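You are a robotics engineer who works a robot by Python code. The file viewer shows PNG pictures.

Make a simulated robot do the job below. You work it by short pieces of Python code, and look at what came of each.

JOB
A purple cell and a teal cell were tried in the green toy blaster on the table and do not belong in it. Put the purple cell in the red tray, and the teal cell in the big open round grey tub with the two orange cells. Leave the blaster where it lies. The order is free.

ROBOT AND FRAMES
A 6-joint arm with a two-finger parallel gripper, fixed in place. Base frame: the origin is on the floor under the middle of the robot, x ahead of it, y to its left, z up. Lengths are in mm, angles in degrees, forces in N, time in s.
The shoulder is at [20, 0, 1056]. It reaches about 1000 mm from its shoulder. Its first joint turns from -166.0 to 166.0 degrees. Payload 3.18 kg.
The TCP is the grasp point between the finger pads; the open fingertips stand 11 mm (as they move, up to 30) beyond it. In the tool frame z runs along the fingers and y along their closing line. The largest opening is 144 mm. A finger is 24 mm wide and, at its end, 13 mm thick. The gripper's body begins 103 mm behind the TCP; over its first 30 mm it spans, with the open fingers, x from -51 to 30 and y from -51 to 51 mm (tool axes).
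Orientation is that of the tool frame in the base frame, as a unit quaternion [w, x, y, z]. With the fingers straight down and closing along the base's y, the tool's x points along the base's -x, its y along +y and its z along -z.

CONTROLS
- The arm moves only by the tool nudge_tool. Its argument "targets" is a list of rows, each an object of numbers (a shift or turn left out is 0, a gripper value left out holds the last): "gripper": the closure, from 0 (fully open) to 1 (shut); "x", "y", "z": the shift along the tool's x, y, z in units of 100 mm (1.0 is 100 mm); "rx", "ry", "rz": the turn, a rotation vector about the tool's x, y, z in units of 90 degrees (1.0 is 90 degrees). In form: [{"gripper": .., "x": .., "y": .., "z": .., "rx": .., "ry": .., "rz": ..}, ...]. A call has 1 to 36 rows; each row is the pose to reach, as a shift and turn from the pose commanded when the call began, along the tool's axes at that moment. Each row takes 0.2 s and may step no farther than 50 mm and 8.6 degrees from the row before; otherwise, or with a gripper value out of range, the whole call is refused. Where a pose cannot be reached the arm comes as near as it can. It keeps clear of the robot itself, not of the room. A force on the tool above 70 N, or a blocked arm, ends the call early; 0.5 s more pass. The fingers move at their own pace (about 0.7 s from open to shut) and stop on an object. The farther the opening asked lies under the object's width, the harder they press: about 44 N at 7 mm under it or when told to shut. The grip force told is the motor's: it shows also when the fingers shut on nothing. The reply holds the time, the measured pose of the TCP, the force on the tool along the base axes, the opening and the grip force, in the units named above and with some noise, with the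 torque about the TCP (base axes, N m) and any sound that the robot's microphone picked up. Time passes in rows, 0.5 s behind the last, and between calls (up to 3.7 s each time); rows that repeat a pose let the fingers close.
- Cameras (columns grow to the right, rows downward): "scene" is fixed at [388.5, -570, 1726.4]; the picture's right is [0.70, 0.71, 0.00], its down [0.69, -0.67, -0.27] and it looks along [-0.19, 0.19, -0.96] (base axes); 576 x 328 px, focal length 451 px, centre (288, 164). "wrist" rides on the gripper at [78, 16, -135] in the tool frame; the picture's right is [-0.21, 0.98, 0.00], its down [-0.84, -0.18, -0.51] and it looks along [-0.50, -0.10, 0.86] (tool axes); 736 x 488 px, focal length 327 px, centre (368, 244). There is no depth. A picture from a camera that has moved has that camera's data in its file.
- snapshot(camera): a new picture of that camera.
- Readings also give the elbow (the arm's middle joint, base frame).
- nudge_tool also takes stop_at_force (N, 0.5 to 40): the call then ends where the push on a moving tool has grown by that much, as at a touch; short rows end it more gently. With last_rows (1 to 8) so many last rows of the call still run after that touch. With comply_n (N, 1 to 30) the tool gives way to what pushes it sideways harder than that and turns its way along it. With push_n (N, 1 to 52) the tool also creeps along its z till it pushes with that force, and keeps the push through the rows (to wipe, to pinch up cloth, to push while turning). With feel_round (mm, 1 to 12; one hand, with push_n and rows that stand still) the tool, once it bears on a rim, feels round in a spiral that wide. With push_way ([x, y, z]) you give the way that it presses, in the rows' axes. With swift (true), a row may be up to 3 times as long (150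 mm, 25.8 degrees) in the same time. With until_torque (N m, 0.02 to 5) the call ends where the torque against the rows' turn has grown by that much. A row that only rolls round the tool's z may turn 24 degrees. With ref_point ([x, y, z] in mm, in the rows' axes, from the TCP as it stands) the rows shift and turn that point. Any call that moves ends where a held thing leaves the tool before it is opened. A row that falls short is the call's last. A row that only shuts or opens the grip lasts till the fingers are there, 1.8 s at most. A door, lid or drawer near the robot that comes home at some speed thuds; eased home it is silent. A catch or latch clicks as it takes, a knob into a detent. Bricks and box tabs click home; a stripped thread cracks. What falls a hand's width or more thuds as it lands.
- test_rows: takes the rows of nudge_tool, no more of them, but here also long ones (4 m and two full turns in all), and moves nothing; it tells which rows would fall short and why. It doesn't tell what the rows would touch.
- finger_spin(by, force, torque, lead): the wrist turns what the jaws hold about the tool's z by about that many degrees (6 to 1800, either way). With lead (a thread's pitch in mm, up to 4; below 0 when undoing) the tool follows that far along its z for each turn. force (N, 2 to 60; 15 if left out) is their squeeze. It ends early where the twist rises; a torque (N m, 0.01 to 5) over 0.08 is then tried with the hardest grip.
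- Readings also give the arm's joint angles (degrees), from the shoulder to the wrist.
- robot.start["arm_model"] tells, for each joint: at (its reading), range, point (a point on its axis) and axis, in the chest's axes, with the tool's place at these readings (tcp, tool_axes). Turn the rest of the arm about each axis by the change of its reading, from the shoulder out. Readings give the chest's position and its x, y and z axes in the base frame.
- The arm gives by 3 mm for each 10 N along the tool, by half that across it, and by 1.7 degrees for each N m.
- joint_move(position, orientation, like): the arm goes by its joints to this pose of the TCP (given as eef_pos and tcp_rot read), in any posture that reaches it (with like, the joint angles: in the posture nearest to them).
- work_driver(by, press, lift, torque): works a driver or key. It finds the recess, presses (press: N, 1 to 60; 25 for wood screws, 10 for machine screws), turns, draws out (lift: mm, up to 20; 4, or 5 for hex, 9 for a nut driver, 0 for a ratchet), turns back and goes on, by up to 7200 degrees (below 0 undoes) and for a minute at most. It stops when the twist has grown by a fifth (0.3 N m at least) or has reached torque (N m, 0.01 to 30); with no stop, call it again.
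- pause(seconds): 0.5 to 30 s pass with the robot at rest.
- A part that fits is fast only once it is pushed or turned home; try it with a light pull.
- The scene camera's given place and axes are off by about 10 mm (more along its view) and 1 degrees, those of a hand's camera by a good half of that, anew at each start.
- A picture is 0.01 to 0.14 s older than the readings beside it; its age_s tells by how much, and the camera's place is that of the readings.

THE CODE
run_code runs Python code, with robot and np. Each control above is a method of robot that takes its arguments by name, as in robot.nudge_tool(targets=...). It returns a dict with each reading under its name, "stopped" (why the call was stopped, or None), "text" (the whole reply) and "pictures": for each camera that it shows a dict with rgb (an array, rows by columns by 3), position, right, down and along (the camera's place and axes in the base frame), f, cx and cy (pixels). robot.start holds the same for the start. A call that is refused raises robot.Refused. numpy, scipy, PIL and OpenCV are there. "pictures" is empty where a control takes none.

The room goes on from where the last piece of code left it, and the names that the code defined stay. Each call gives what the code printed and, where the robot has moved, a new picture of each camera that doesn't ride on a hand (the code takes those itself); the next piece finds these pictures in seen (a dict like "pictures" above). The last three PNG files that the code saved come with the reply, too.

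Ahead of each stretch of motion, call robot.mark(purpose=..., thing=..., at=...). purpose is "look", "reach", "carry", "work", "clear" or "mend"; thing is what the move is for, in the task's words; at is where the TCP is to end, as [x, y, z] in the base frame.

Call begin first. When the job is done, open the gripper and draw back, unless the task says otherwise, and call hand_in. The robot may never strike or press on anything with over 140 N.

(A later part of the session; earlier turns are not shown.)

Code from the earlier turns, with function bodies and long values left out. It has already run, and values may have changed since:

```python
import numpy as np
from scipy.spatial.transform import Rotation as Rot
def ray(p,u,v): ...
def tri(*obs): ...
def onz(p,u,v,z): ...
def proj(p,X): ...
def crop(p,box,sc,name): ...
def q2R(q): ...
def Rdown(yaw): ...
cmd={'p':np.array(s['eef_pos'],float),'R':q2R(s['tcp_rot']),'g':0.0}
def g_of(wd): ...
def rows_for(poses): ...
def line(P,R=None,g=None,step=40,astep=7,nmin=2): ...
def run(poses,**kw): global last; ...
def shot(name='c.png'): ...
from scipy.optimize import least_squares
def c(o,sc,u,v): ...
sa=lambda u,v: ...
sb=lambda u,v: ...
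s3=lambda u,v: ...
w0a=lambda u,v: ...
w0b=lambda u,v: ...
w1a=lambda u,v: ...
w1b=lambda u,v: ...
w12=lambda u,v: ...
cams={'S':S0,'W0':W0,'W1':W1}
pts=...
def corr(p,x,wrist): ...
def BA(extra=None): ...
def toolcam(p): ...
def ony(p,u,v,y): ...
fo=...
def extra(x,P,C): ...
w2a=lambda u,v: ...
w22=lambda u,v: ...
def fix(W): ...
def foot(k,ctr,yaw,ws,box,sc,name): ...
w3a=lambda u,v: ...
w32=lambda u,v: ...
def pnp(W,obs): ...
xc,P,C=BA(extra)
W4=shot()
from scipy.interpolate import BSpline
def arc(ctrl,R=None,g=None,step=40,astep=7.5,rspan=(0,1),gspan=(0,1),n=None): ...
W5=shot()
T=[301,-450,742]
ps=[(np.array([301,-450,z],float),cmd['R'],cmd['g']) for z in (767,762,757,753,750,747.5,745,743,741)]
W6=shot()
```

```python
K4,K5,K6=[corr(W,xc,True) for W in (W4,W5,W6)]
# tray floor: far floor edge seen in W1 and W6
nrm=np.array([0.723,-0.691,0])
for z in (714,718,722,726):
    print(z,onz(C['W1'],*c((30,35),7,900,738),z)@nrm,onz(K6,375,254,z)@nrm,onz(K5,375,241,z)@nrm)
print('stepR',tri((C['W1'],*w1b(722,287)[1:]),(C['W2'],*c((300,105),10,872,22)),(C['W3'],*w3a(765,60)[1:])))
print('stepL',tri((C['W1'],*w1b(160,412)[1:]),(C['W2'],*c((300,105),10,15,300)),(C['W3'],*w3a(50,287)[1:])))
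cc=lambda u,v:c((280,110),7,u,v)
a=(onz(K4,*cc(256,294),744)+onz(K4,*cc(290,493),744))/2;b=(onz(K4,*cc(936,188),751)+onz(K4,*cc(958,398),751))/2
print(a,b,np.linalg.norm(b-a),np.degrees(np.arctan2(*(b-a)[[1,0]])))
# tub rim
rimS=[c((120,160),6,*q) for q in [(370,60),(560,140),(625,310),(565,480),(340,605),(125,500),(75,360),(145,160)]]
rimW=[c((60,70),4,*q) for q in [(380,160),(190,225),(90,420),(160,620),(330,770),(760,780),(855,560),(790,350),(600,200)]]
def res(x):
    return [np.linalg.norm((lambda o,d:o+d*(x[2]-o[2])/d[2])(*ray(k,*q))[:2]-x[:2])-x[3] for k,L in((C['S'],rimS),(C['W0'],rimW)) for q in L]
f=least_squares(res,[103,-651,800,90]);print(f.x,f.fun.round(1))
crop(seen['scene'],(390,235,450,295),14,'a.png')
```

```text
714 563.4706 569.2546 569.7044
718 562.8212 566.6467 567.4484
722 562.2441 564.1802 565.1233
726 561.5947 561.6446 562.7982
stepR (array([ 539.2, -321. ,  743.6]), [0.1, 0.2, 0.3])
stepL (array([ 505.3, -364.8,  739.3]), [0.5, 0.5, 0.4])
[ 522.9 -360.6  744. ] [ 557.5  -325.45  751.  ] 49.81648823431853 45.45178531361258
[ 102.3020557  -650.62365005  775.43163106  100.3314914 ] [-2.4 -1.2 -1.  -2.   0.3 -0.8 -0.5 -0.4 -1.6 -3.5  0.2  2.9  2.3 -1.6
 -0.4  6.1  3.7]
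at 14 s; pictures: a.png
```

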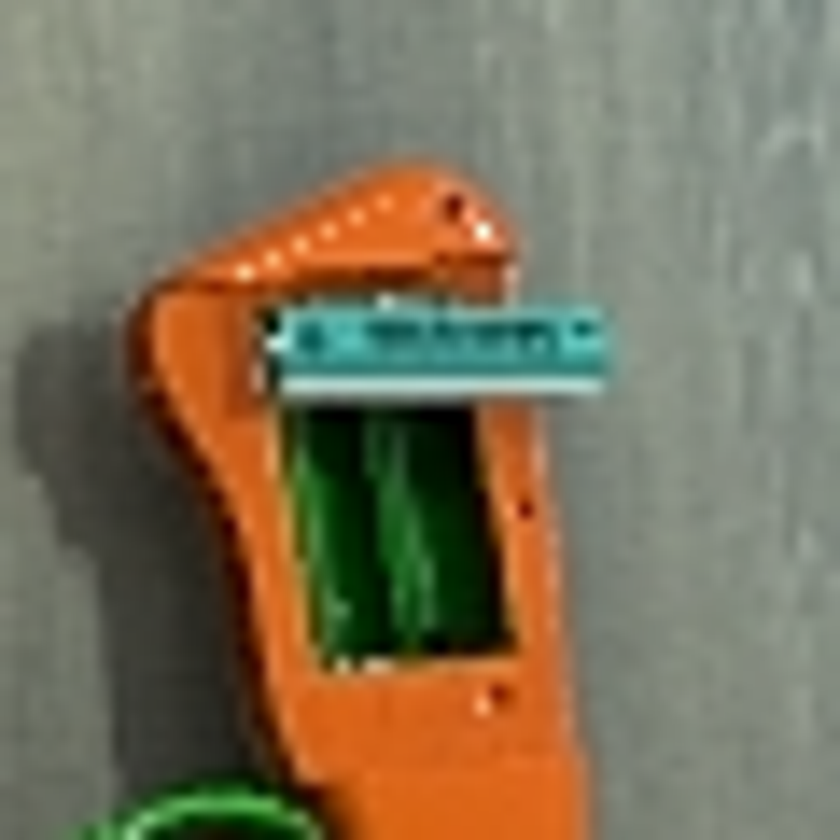

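```python
p0=cmd['p'].copy()
robot.mark(purpose='clear',thing='purple cell',at=[float(p0[0]),float(p0[1]),785])
ps=[(p0,cmd['R'],g_of(55)),(p0,cmd['R'],g_of(62))]+[(p0+[0,0,dz],cmd['R'],g_of(62)) for dz in (4,16,30)]
r=run(ps)
W7=shot('a.png');fix(W7)
T=[548.4,-334.7,800]
robot.mark(purpose='reach',thing='teal cell',at=T)
ps=arc([[p0[0]+10,p0[1]+5,820],[535,-341,825],T],Rdown(-134.5),g_of(26),step=36,astep=8.3,gspan=(.3,.9))
r=run(ps)
W8=shot();fix(W8);print(W8['eef']);crop(W8,(280,110,460,270),7,'b.png')
```

```text
time: 16.0
eef_pos: [301.8, -449.7, 784.6]
tcp_rot: [0.001, 0.374, 0.927, 0.0]
ft_force: [0.3, -0.3, -0.1]
torque: [0.0, 0.0, 0.0]
width: 61.8
grip_force: 0.0
joint angles: [57.9, 45.4, 0.0, 99.9, 0.0, 34.6, -14.1]
elbow: [184.9, -259.6, 1304.3]
joints allow a turn about the tool's z of: [180.0, -160.0]
chest position: [0.0, 0.1, 1055.2]
chest axes: [[1.0, 0.0, 0.0], [0.0, 1.0, 0.0], [0.0, 0.0, 1.0]]
time: 20.0
eef_pos: [549.2, -333.5, 797.2]
tcp_rot: [0.0, 0.922, 0.387, -0.002]
ft_force: [0.6, 0.5, 0.3]
torque: [0.02, 0.01, -0.02]
width: 27.2
grip_force: 0.1
joint angles: [32.1, 55.0, 0.0, 75.1, -0.4, 50.1, 102.7]
elbow: [312.8, -181.6, 1254.1]
joints allow a turn about the tool's z of: [70.0, -270.0]
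chest position: [0.0, 0.1, 1055.2]
chest axes: [[1.0, 0.0, 0.0], [0.0, 1.0, 0.0], [0.0, 0.0, 1.0]]
[ 549.87884327 -332.74152674  796.71132572]
at 20 s; pictures: scene, a.png, c.png, b.png
```

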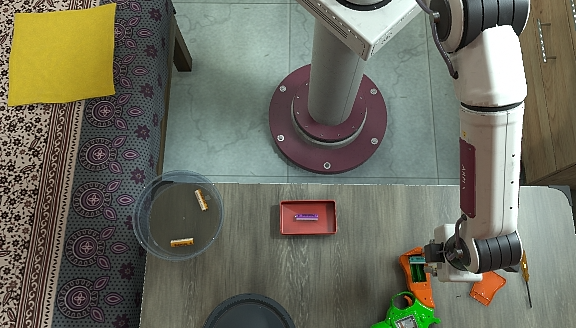

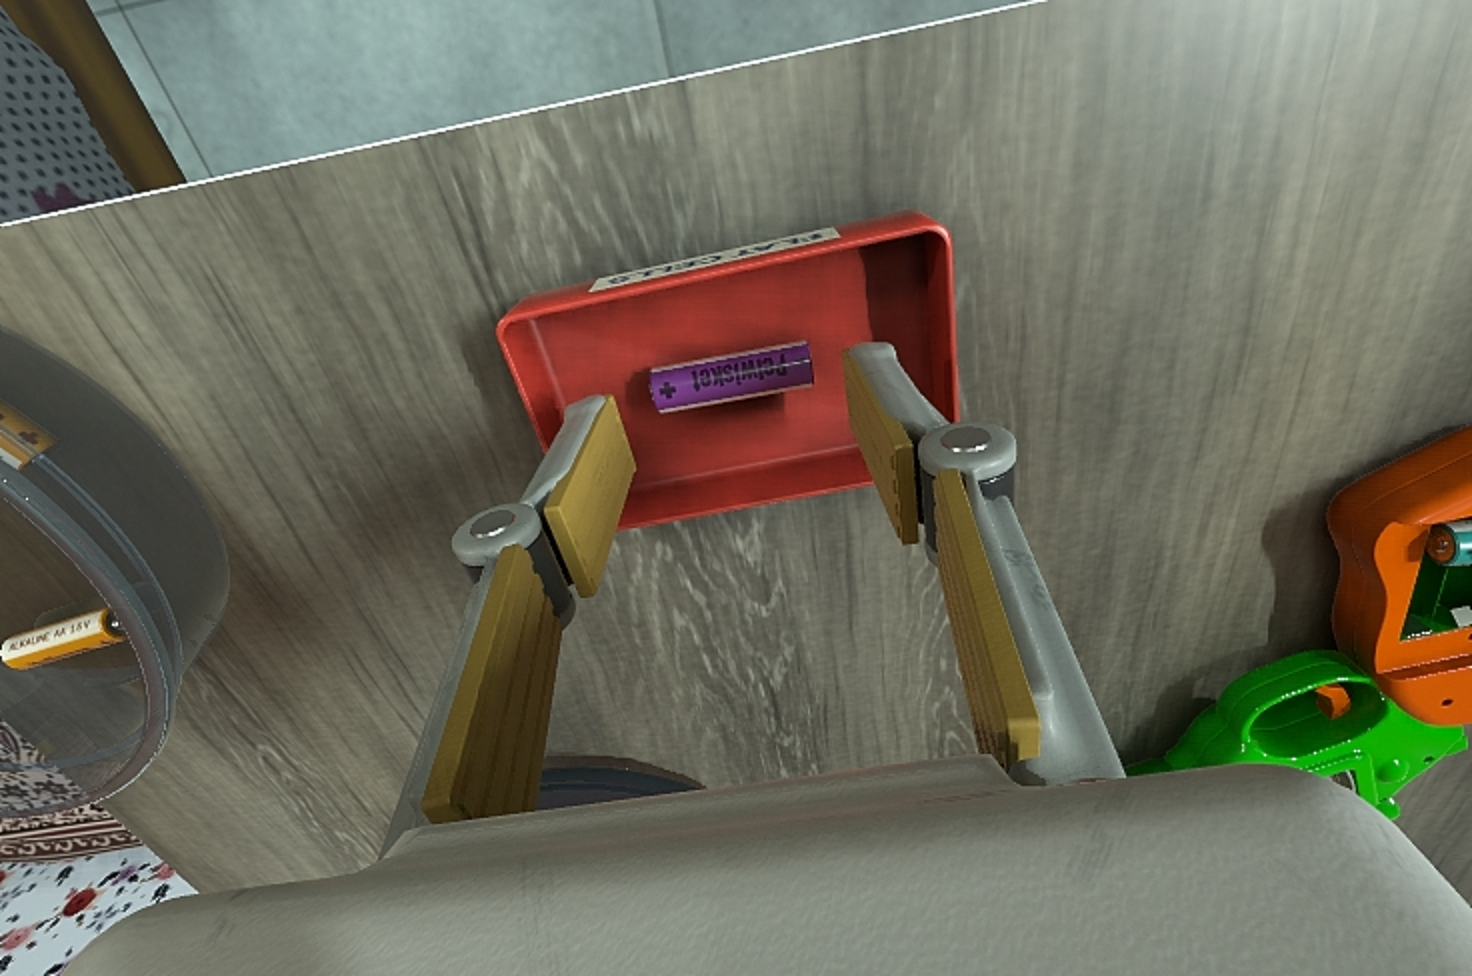

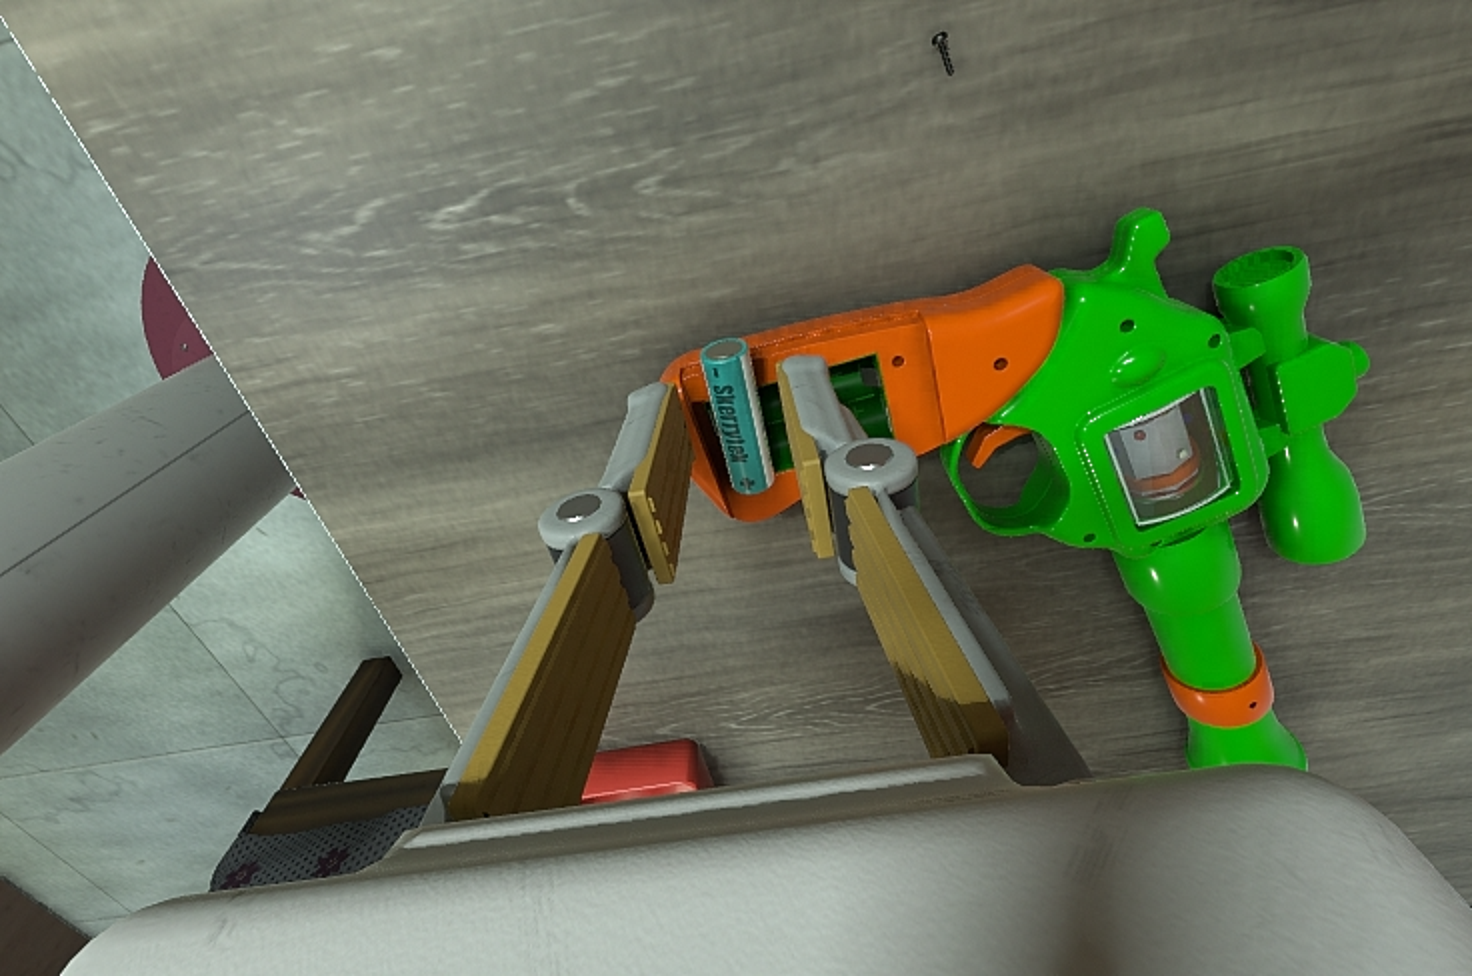

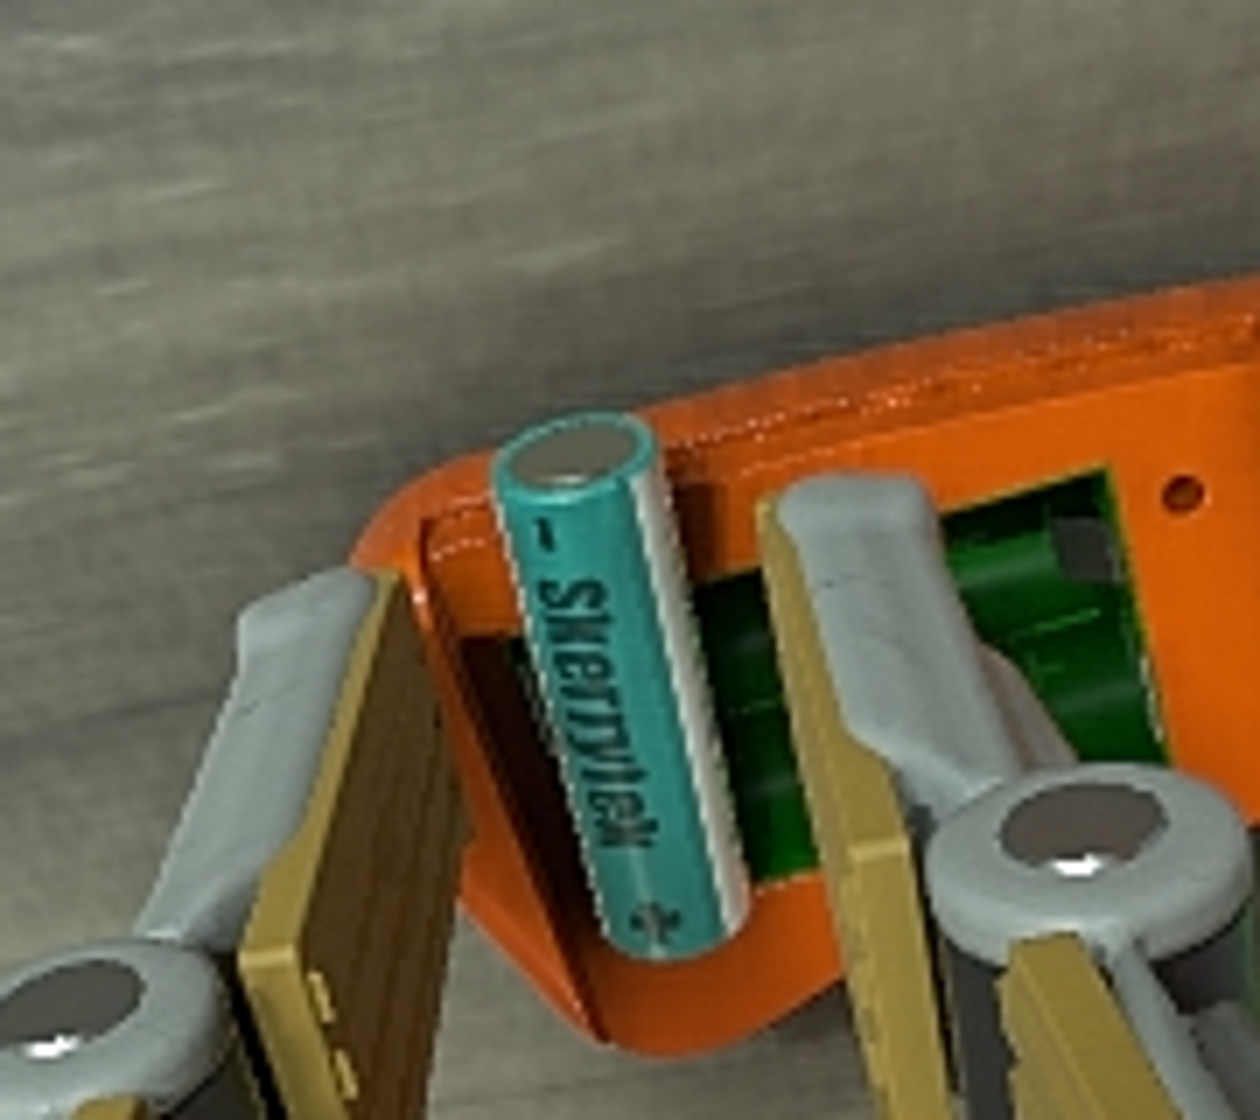

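```python
w8a=lambda u,v:('W8',)+cc(u,v); w82=lambda u,v:('W8',u/2,v/2)
o8=dict(h2=w8a(1183,494),h3=w82(1000.5,364),h4=w82(1127.5,326),h5=w82(1090,538),bayBR=w8a(1112,465))
cams['W8']=W8
for n,o in o8.items(): pts[n].append(o)
w4a=lambda u,v:('W4',)+cc(u,v)
cams['W4']=W4
for n,o in dict(h2=w4a(797,891),bayBL=w4a(480,918),bayBR=w4a(835,818),bayTR=w4a(647,160),bayTL=w4a(236,291)).items(): pts[n].append(o)
pts['tplus2']=[w4a(317,392),w8a(655,921)];pts['tminus2']=[w4a(891,287),w8a(544,534)]
pts['stepR']=[w1b(722,287),('W2',)+c((300,105),10,872,22),w3a(765,60),w8a(420,522)]
xc,P,C=BA(extra);print(extra.sol)
d8=pnp(W8,{n:[o for o in L if o[0]=='W8'][0] for n,L in pts.items() if any(o[0]=='W8' for o in L)})
# step's top edge: plane through W3's edge line cut by W8 rays
o,d1=ray(C['W3'],*cc(200,243));_,d2=ray(C['W3'],*cc(680,92));nn=np.cross(d1,d2)
for q in ((420,590),(445,665),(490,785),(550,935)):
    o2,dd=ray(C['W8'],*cc(*q));print('step',(o2+dd*((o-o2)@nn)/(dd@nn)).round(1))
for z in (749,751,753): print(onz(C['W8'],*cc(574,455),z))
```

```text
[  1.06 -17.66  19.15  -0.33   0.28  -0.    -5.01  -0.54  -1.08  -0.04
  -0.26  -0.25] 60.07287258149063
tTL [ 231.3 -468.1  741.6] [0.5, 0.9, 0.2]
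tTR [ 317.7 -377.7  741.4] [0.6, 1.7, 0.2]
tBR [ 372.2 -430.5  741.2] [0.6, 0.8, 0.2]
tBL [ 285.8 -520.6  741.6] [0.4, 0.9, 0.3]
h1 [ 527.4 -323.5  745.5] [0.2, 0.1, 0.7, 0.6]
h2 [ 581.6 -373.2  741.4] [0.2, 0.1, 0.2, 0.7, 0.5, 0.9]
h3 [ 598.7 -396.9  746.8] [0.3, 0.1, 0.1, 0.8, 0.3]
h4 [ 627.4 -418.9  747. ] [0.1, 0.8, 0.1, 0.4, 0.1]
h5 [ 570.8 -467.5  748.8] [0.4, 0.8, 0.2, 0.8, 0.2]
tplus [ 525.9 -356.5  751.4] [0.4, 0.4, 0.2, 0.4]
pplus [ 539.7 -374.8  756.4] [0.2, 0.3, 0.3, 0.3]
sdtip [ 776.1 -243.2  720.7] [0.8, 0.7, 0.4]
cov1 [ 647.8 -244.8  720.6] [0.4, 0.2, 0.5, 0.4]
cov2 [ 703.1 -234.1  719.3] [0.9, 0.1, 1.0, 0.6]
b1 [ 147.  -151.8   26.9] [0.1, 0.1]
b2 [208.4  55.1  26.9] [0.3, 0.1]
b3 [ -64.7 -202.5   26.9] [0.2, 0.1]
nub [ 102.6 -650.7  721. ] [0.0, 0.0]
oc1 [ 101.7 -594.5  730. ] [0.0, 0.0]
pminus [ 567.9 -344.9  754.4] [0.2, 0.2, 0.2]
bayBL [ 560.3 -389.6  743.5] [0.2, 0.2, 0.9, 0.8]
bayBR [ 580.2 -366.1  741. ] [0.3, 0.3, 0.4, 0.1, 1.0]
bayTR [ 537.  -331.2  740.3] [0.2, 0.5, 0.7, 0.8]
bayTL [ 517.1 -355.9  740.9] [0.4, 0.1, 1.3, 0.9]
tminus [ 554.3 -327.4  757.1] [0.3, 0.2, 0.5]
tplus2 [ 525.5 -354.9  752.9] [0.2, 0.2]
tminus2 [ 553.1 -325.4  757.6] [0.4, 0.5]
stepR [ 541.1 -320.8  736.4] [1.5, 0.6, 0.3, 2.7]
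{'W0': array([71.90977566, 11.08626905]), 'W1': array([37.70557016, 27.77908155]), 'W2': array([33.96137539, 27.59306611])}
pnp [-0.11 -0.24 -0.53 -0.04  0.03  0.05] 5.975673548054719 [ 549.7690433  -332.97847814  796.17960706]
step [ 538.9 -321.   746.3]
step [ 534.4 -326.4  747.1]
step [ 526.6 -336.   747.4]
step [ 515.9 -349.3  746.9]
[ 557.4 -325.1  749. ]
[ 558.  -324.7  751. ]
[ 558.6 -324.4  753. ]
at 20 s; pictures: none, as the robot has not moved
```

```python
K8=dict(C['W8']);K8['position']=K8['position']+d8[:3]
t=toolcam(C['W8'])
for q in ((403,575),(757,512)):
    o,d=ray(t,*cc(*q));print('tip',(o+d*(11.8-o[0])/d[0]).round(1))
b=(onz(K8,*cc(494,470),751)+onz(K8,*cc(658,440),751))/2;a=(onz(K8,*cc(603,930),745.3)+onz(K8,*cc(751,903),745.3))/2
ang=np.degrees(np.arctan2(*(b-a)[[1,0]]));print(a,b,np.linalg.norm(b-a),ang)
al=np.array([np.cos(np.radians(ang)),np.sin(np.radians(ang)),0])
Rg=Rdown(ang-180)*Rot.from_euler('y',-12,degrees=True);print(Rg.as_matrix().round(3))
tipc=b-9*al;tipc[2]=748.0
Tg=tipc-Rg.apply([0,0,30]);print(Tg)
cmd['p']=W8['eef']+d8[:3]
print(cmd['R'].as_matrix().round(3),W8['R'].as_matrix().round(3))
print(robot.test_rows(targets=rows_for([(Tg,Rg,g_of(24))]))['text'])
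```

```text
tip [ 11.8 -12.6  25.5]
tip [11.8 14.4 23.7]
[ 523.6  -358.85  745.3 ] [ 558.1 -325.   751. ] 48.667879551096064 44.45514068701337
[[ 0.698  0.7   -0.148]
 [ 0.685 -0.714 -0.146]
 [-0.208  0.    -0.978]]
[ 556.1280237  -326.93482312  777.34442802]
[[ 0.701  0.713  0.   ]
 [ 0.713 -0.701 -0.   ]
 [ 0.     0.    -1.   ]] [[ 0.7    0.714 -0.004]
 [ 0.714 -0.7   -0.002]
 [-0.004 -0.002 -1.   ]]
every row is in reach
at 20 s; pictures: scene
```

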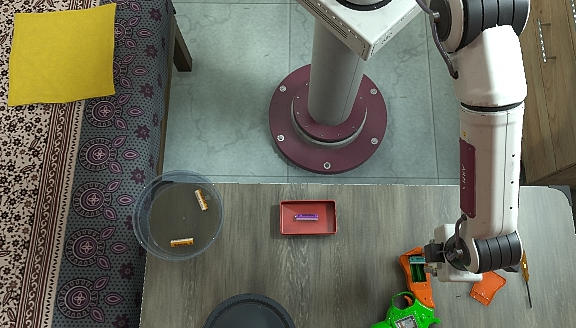

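```python
t=toolcam(C['W8'])
def onx(q,x):
    o,d=ray(t,*q);return (o+d*(x-o[0])/d[0]).round(1)
for kx,(wd,L) in fo.items(): print(kx,wd,[onx(q,11.8*sx) for (sx,sy),q in L])
print('W3',62.4,onx(cc(987,462),11.8),onx(cc(1020,735),-11.8),onx(cc(186,610),11.8),onx(cc(268,875),-11.8))
print('W4',50.3,onx(cc(903,477),11.8),onx(cc(270,597),11.8),onx(cc(345,855),-11.8))
print('W8',27.2,onx(cc(757,505),11.8),onx(cc(403,573),11.8),onx(cc(472,835),-11.8))
crop(W8,(305,165,425,265),11,'a.png');crop(W7,(275,160,455,260),8,'b.png')
```

```text
W0 143.6 [array([11.8, 71.1,  7.5]), array([-11.8,  72.2,  10.2]), array([ 11.8, -70.5,   9.3]), array([-11.8, -70.6,   9.4])]
W1 75.1 [array([11.8, 38.4, 25.2]), array([-11.8,  37.9,  27. ]), array([ 11.8, -36.4,  25.9]), array([-11.8, -36.7,  26. ])]
W2 68.3 [array([11.8, 34.4, 24.3]), array([-11.8,  34.4,  27.2]), array([ 11.8, -33. ,  26.5]), array([-11.8, -33.2,  26.9])]
W3 62.4 [11.8 31.5 24.5] [-11.8  31.5  26.6] [ 11.8 -30.   27.4] [-11.8 -30.4  27. ]
W4 50.3 [11.8 25.4 24.9] [ 11.8 -23.2  26.5] [-11.8 -23.9  28. ]
W8 27.2 [11.8 14.5 25.2] [ 11.8 -12.7  25.9] [-11.8 -13.2  27.2]
at 20 s; pictures: a.png, b.png
```

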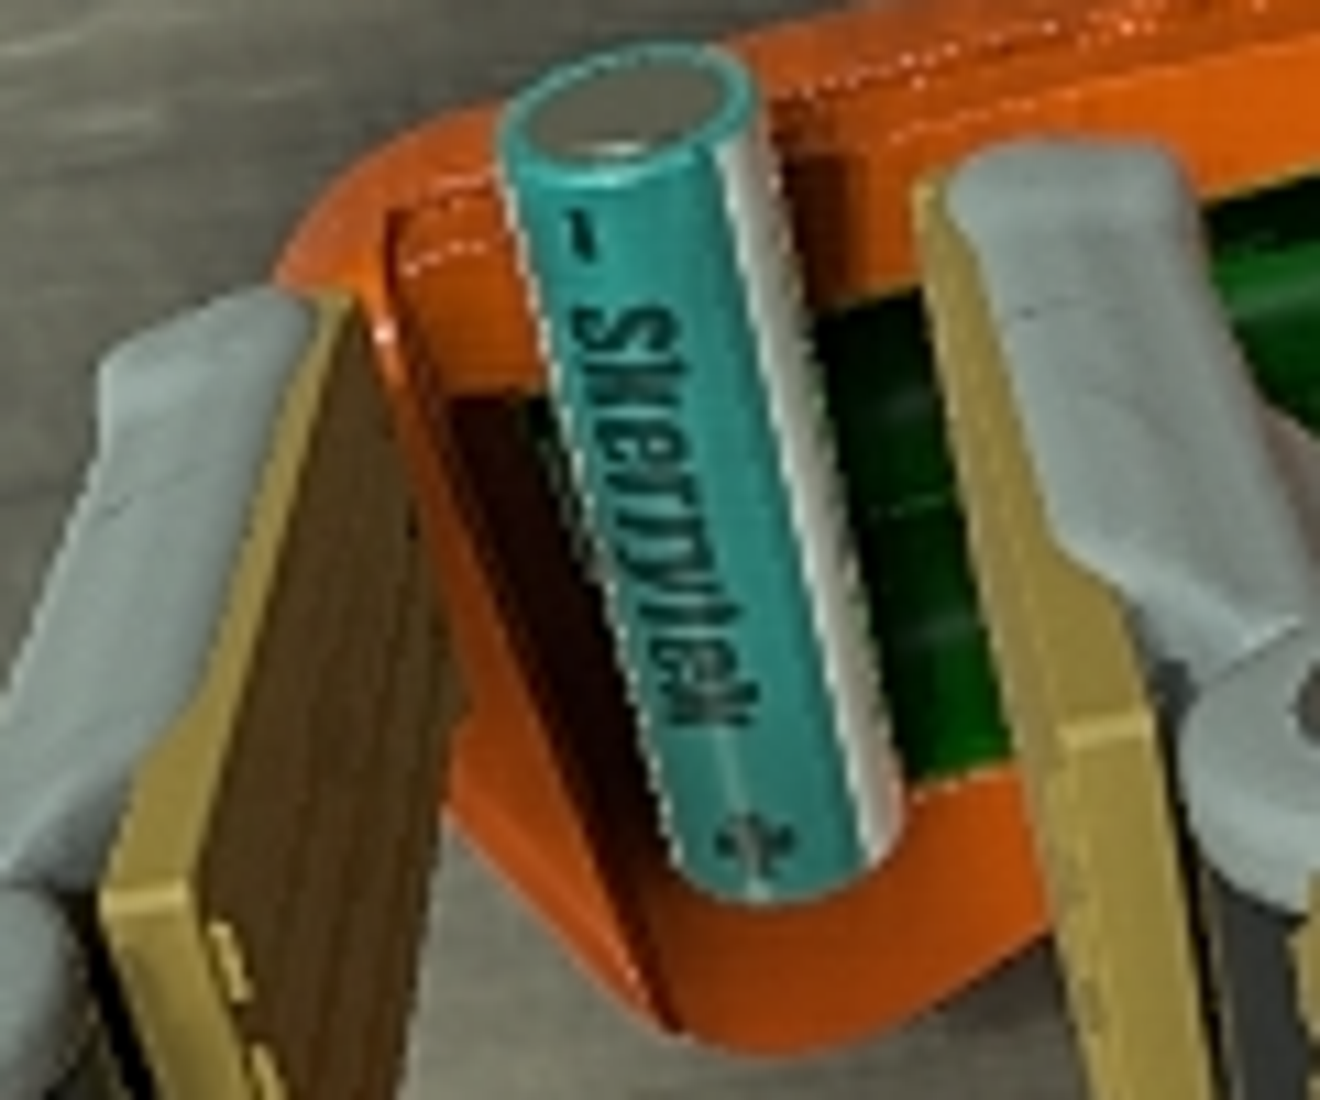

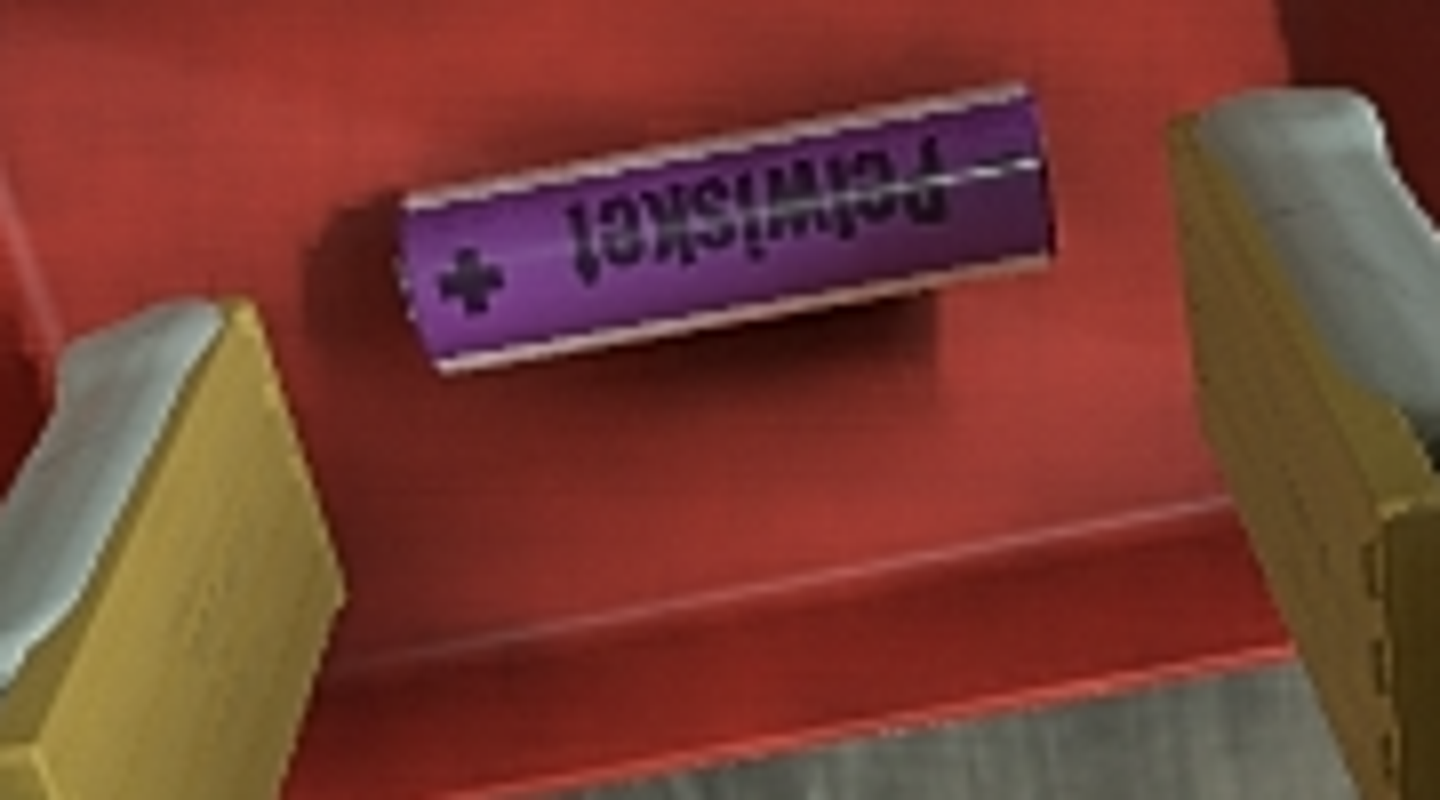

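```python
Rg=Rdown(44.9-180)*Rot.from_euler('y',-12,degrees=True)
Tg=tipc-Rg.apply([0,0.7,29.2]);print(Tg)
robot.mark(purpose='reach',thing='teal cell',at=[float(v) for v in Tg])
r=run(line(Tg,Rg,g_of(23),nmin=6),stop_at_force=2)
W9=shot();fix(W9);print(W9['eef']);crop(W9,(305,155,425,265),10,'a.png')
```

```text
[ 555.48204517 -326.52195626  776.56190994]
time: 21.6
eef_pos: [553.1, -328.4, 779.6]
tcp_rot: [0.038, 0.919, 0.38, -0.096]
ft_force: [-0.9, 0.3, 0.2]
torque: [-0.01, 0.03, 0.06]
width: 24.0
grip_force: 0.1
joint angles: [26.8, 59.3, 0.0, 70.2, -13.6, 55.1, 116.5]
elbow: [339.9, -161.3, 1224.2]
joints allow a turn about the tool's z of: [50.0, -290.0]
chest position: [0.0, 0.1, 1055.2]
chest axes: [[1.0, 0.0, 0.0], [0.0, 1.0, 0.0], [0.0, 0.0, 1.0]]
[ 554.88850094 -326.65200661  779.88093597]
at 22 s; pictures: scene, c.png, a.png
```

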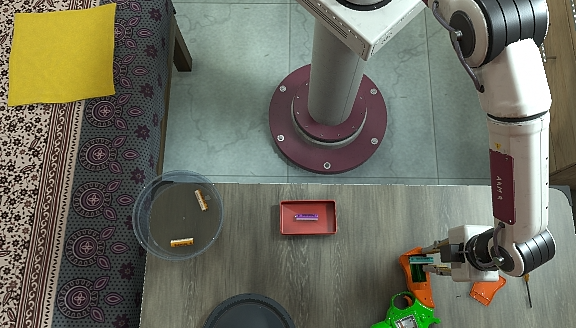

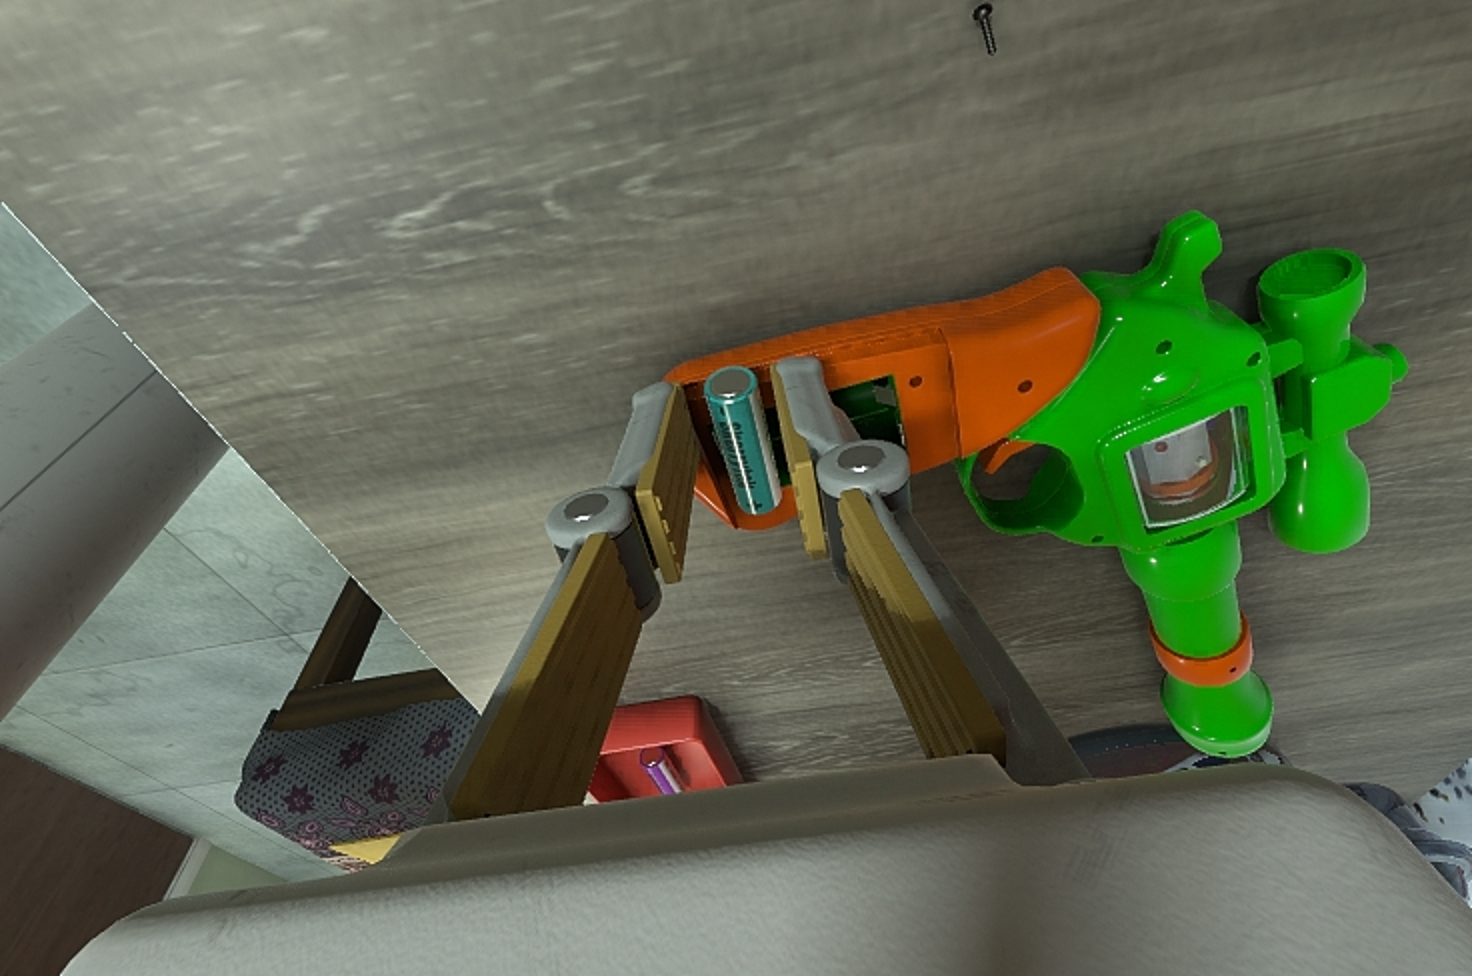

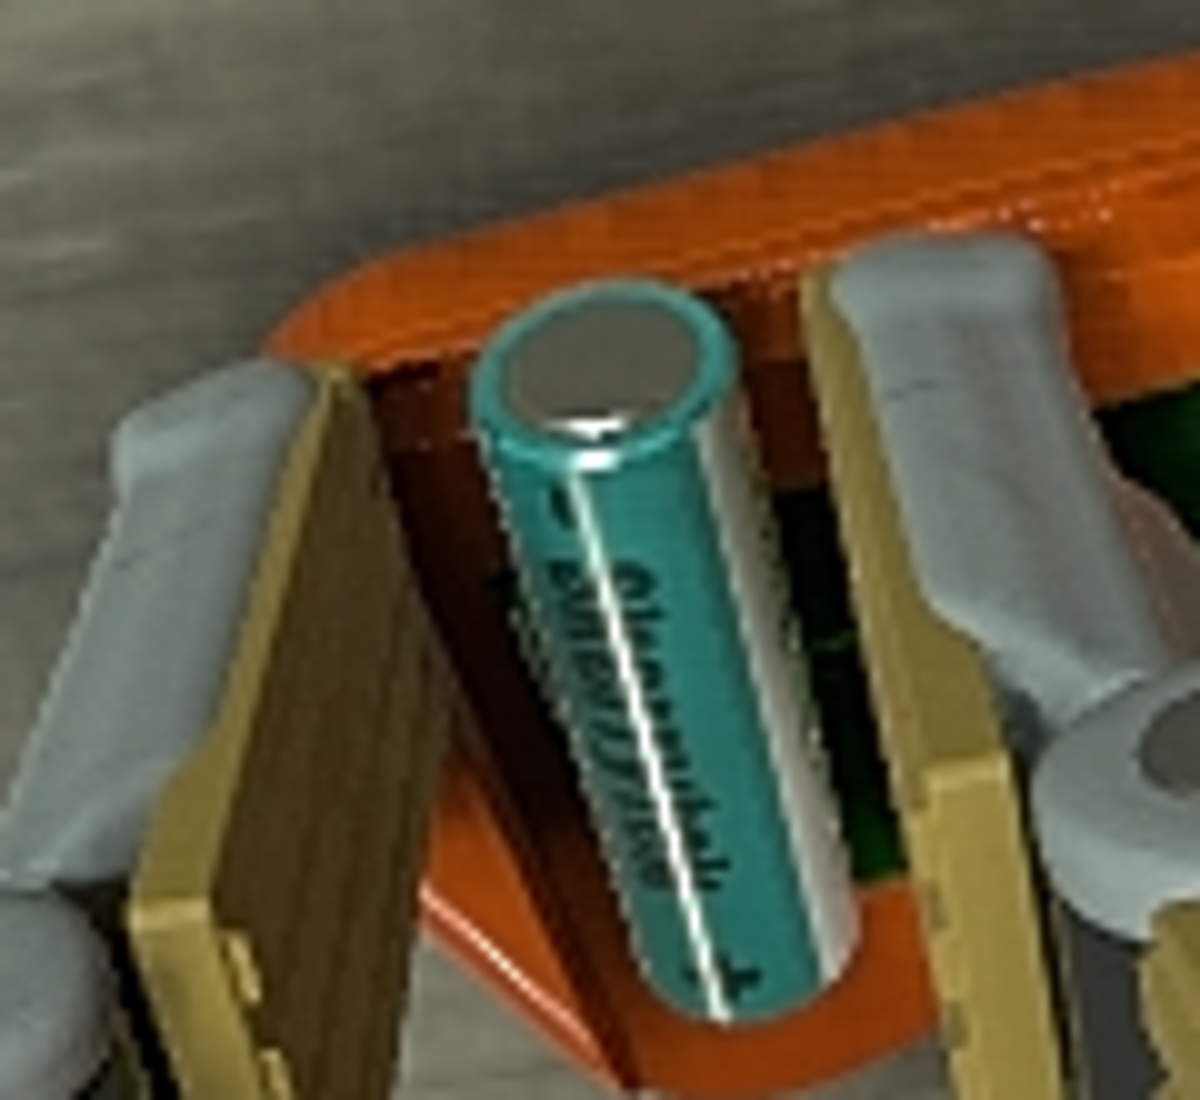

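```python
w92=lambda u,v:('W9',u/2,v/2)
o9=dict(h2=w92(916,381),h3=w92(1025,386.5),h4=w92(1163.5,347.5),h5=w92(1098,539),bayBR=w92(893,374))
d9=pnp(W9,o9)
K9=corr(W9,xc,True);K9['position']=K9['position']+d9[:3]
dR=Rot.from_rotvec(d9[3:],degrees=True)
for a_ in('right','down','along'): K9[a_]=dR.apply(K9[a_])
print(tri((K9,*c((305,155),10,603,365)),(K8,*c((305,165),11,627,110))))
for z in (750,751,752): print(onz(K9,*c((305,155),10,603,365),z))
now=W9['eef']+d9[:3];print(W9['R'].as_matrix().round(3),now+W9['R'].apply([0,.7,29.2]),tipc)
print(W9['R'].inv().apply(onz(K9,*c((305,155),10,603,365),751)-now))
```

```text
pnp [-0.26  0.84 -1.52 -0.01  0.04  0.01] 1.4581345276928541 [ 554.62957231 -325.81631316  778.36212649]
(array([ 557.6, -325.2,  749.4]), [0.1, 0.1])
[ 558.  -325.1  750. ]
[ 558.5 -324.7  751. ]
[ 559.1 -324.3  752. ]
[[ 0.693  0.706 -0.148]
 [ 0.691 -0.708 -0.143]
 [-0.205 -0.003 -0.979]] [ 550.81315549 -330.48351193  749.78272449] [ 551.67580898 -331.30315554  748.        ]
[ 9.07302409  2.02725395 26.04770252]
at 22 s; pictures: none, as the robot has not moved
```

```python
cmd['p']=now.copy()
T=now+np.array([0.8,-0.8,-2.0])
robot.mark(purpose='reach',thing='teal cell',at=[float(v) for v in T])
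r=run([(T,cmd['R'],g_of(wd)) for wd in (20,16,12,8,8)])
W10=shot();fix(W10);print(W10['eef']);crop(W10,(305,155,425,265),10,'a.png')
```

```text
time: 23.2
eef_pos: [553.5, -328.3, 777.0]
tcp_rot: [0.038, 0.919, 0.38, -0.096]
ft_force: [0.1, -0.3, 0.5]
mean force: [-0.03, 0.15, 0.27]
torque: [0.01, 0.01, 0.0]
width: 14.5
grip_force: 27.3
joint angles: [26.9, 59.6, 0.0, 70.0, -13.7, 55.1, 116.4]
elbow: [340.9, -163.8, 1223.2]
joints allow a turn about the tool's z of: [50.0, -290.0]
chest position: [0.0, 0.1, 1055.2]
chest axes: [[1.0, 0.0, 0.0], [0.0, 1.0, 0.0], [0.0, 0.0, 1.0]]
[ 553.28850094 -328.65200661  776.98093597]
at 23 s; pictures: scene, c.png, a.png
```

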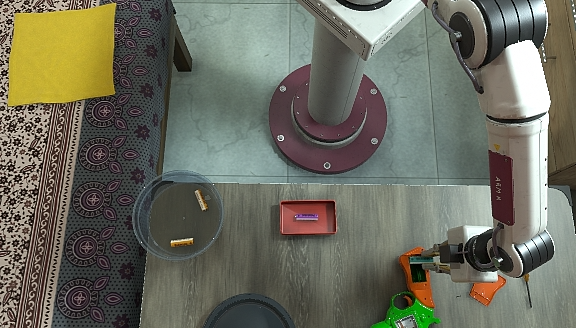

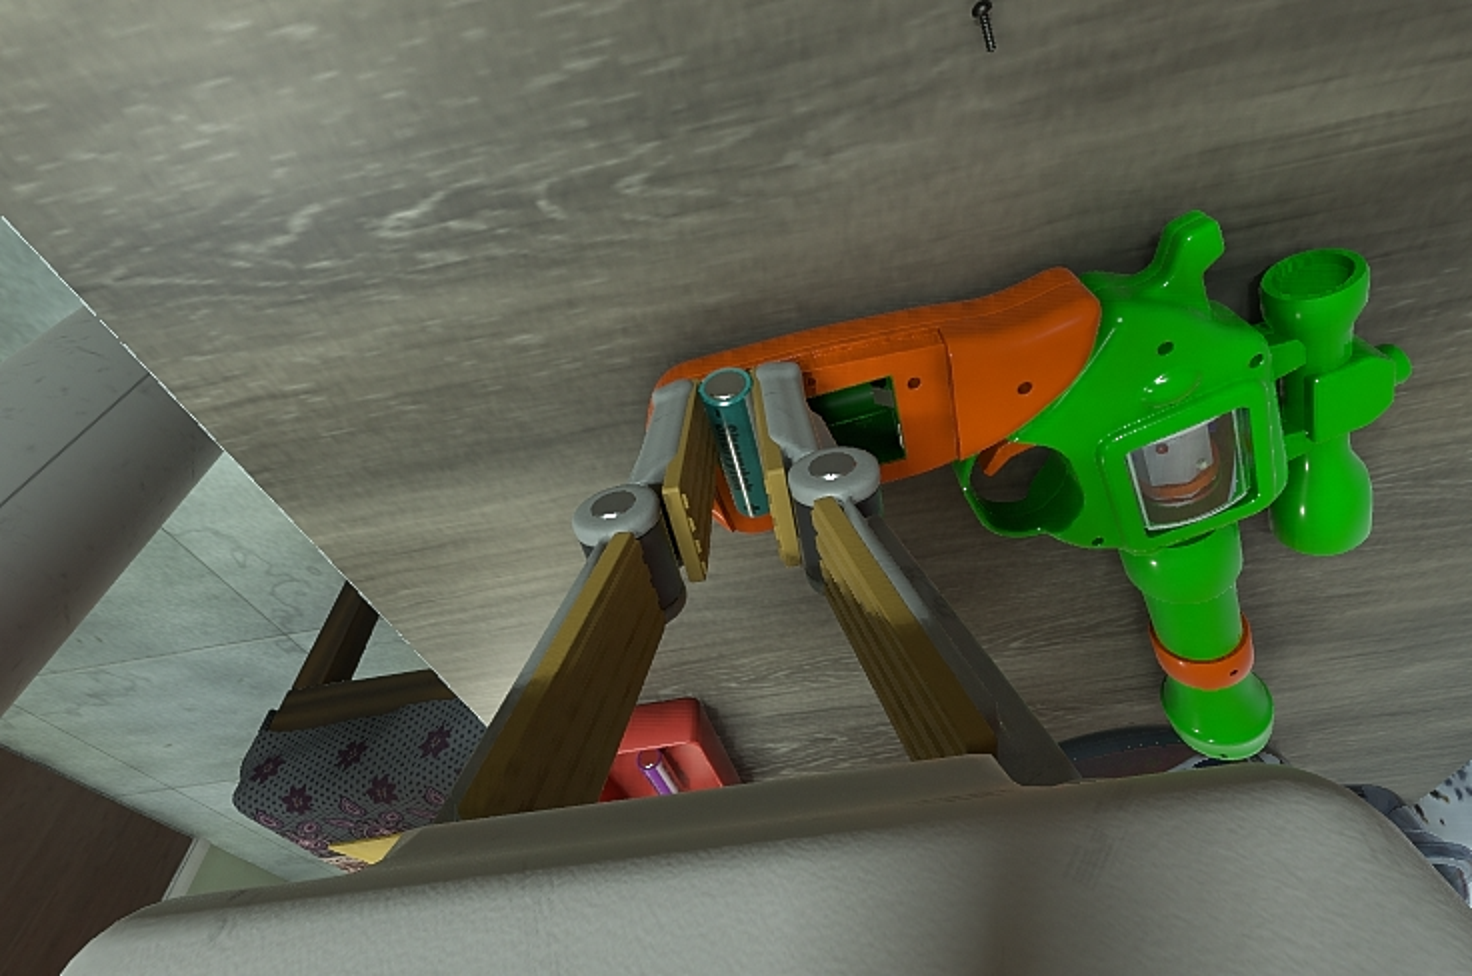

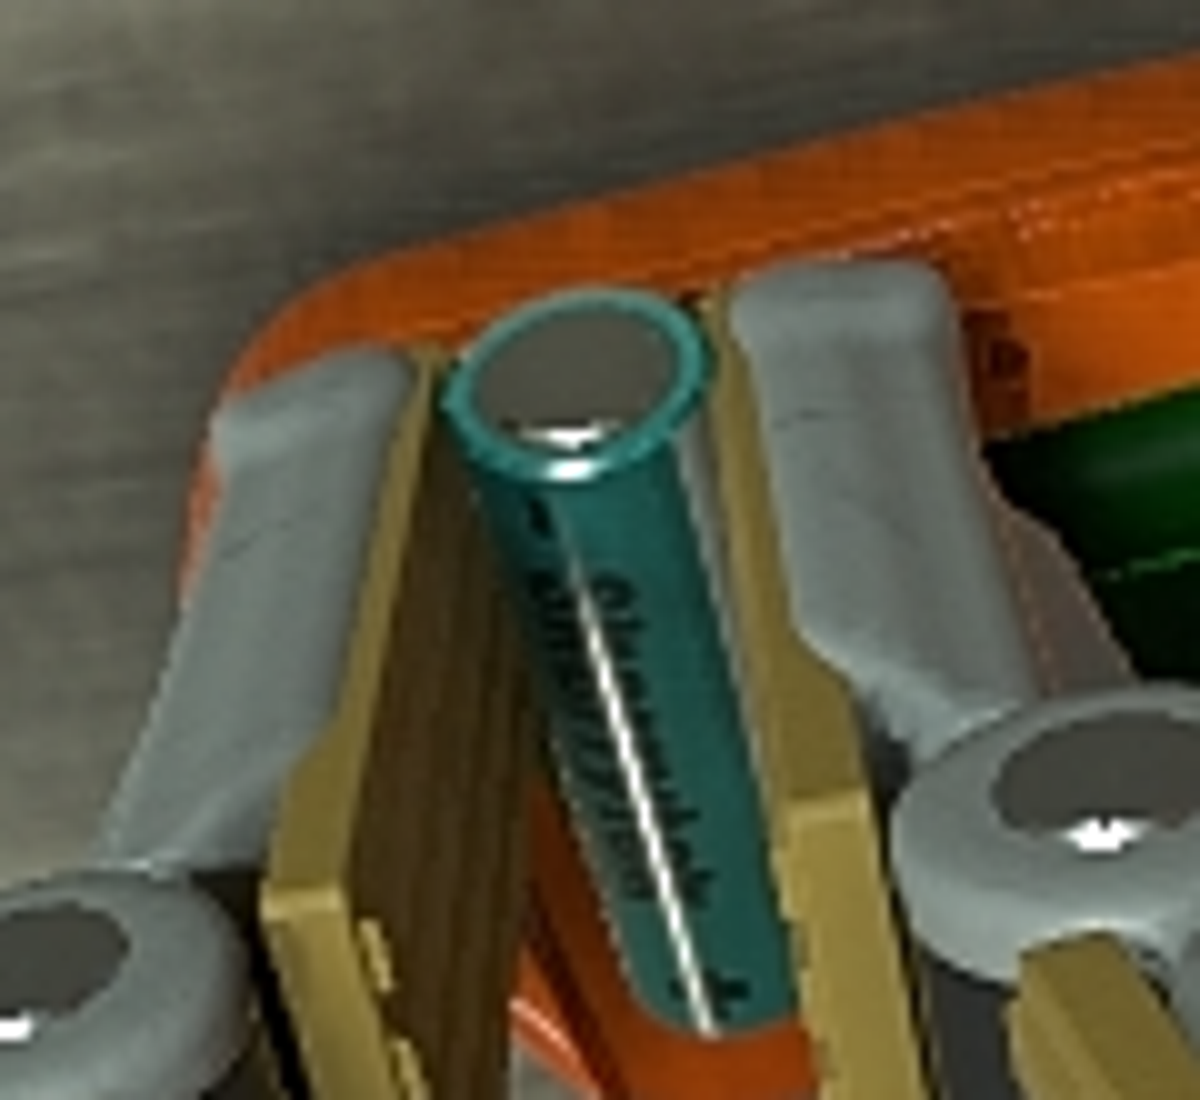

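```python
Sx=C['S']
print([onz(Sx,*c((120,160),6,*q),730) for q in ((300,500),(442,487),(465,180),(513,300))])
Rt=Rdown(-135.1)*Rot.from_euler('y',-17.5,degrees=True)
Tt=[109,-641,785]
p0=cmd['p'].copy()
ps=arc([p0+[-4,1,28],p0+[-70,-25,70],[230,-556,868],[109,-641,868],Tt],Rt,None,step=36,rspan=(.35,.85))
n=len(ps);out=[]
for i,(p_,R_,g_) in enumerate(ps):
    lean=min(4,(p_[2]-p0[2])*0.15)*np.clip(1-(i-6)/6,0,1)
    out.append((p_,Rot.from_rotvec(-lean*al,degrees=True)*R_,g_))
print(np.array([q[0] for q in out]).round())
print(robot.test_rows(targets=rows_for(out+[(np.array([109,-641,750.]),Rt,cmd['g'])]))['text'])
```

```text
[array([ 126.3, -709.8,  730. ]), array([ 159.9, -668.8,  730. ]), array([  77.8, -585.3,  730. ]), array([ 125.7, -603.1,  730. ])]
[[ 555. -327.  779.]
 [ 553. -327.  786.]
 [ 548. -328.  797.]
 [ 539. -331.  809.]
 [ 525. -336.  821.]
 [ 506. -345.  831.]
 [ 485. -358.  838.]
 [ 463. -373.  844.]
 [ 438. -391.  848.]
 [ 413. -410.  851.]
 [ 387. -431.  854.]
 [ 360. -452.  857.]
 [ 333. -474.  859.]
 [ 305. -495.  861.]
 [ 278. -517.  863.]
 [ 251. -538.  865.]
 [ 225. -558.  866.]
 [ 199. -577.  867.]
 [ 174. -595.  868.]
 [ 152. -611.  866.]
 [ 132. -625.  856.]
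 [ 119. -634.  840.]
 [ 113. -638.  822.]
 [ 110. -640.  807.]
 [ 109. -641.  795.]
 [ 109. -641.  788.]
 [ 109. -641.  785.]]
every row is in reach
at 23 s; pictures: scene
```

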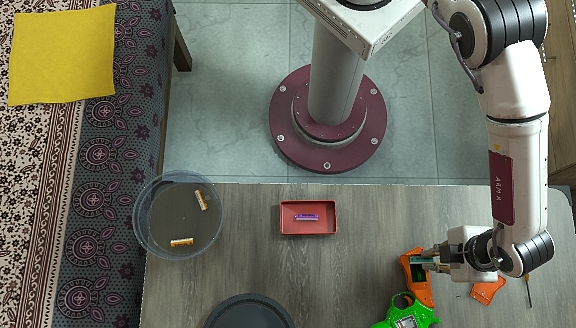

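```python
robot.mark(purpose='carry',thing='teal cell',at=Tt)
r=run(out)
W11=shot();fix(W11);print(W11['eef']);crop(W11,(305,155,425,265),8,'a.png')
```

```text
time: 29.1
eef_pos: [105.7, -642.6, 787.5]
tcp_rot: [0.057, 0.914, 0.376, -0.141]
ft_force: [-0.8, -0.4, 0.1]
torque: [0.01, 0.03, -0.01]
width: 14.5
grip_force: 26.8
joint angles: [76.2, 54.2, 0.0, 81.6, -25.0, 37.7, 78.0]
elbow: [101.4, -330.7, 1258.5]
joints allow a turn about the tool's z of: [90.0, -250.0]
chest position: [0.0, 0.1, 1055.2]
chest axes: [[1.0, 0.0, 0.0], [0.0, 1.0, 0.0], [0.0, 0.0, 1.0]]
[ 105.87917556 -639.59941494  786.08359179]
at 29 s; pictures: scene, c.png, a.png
```

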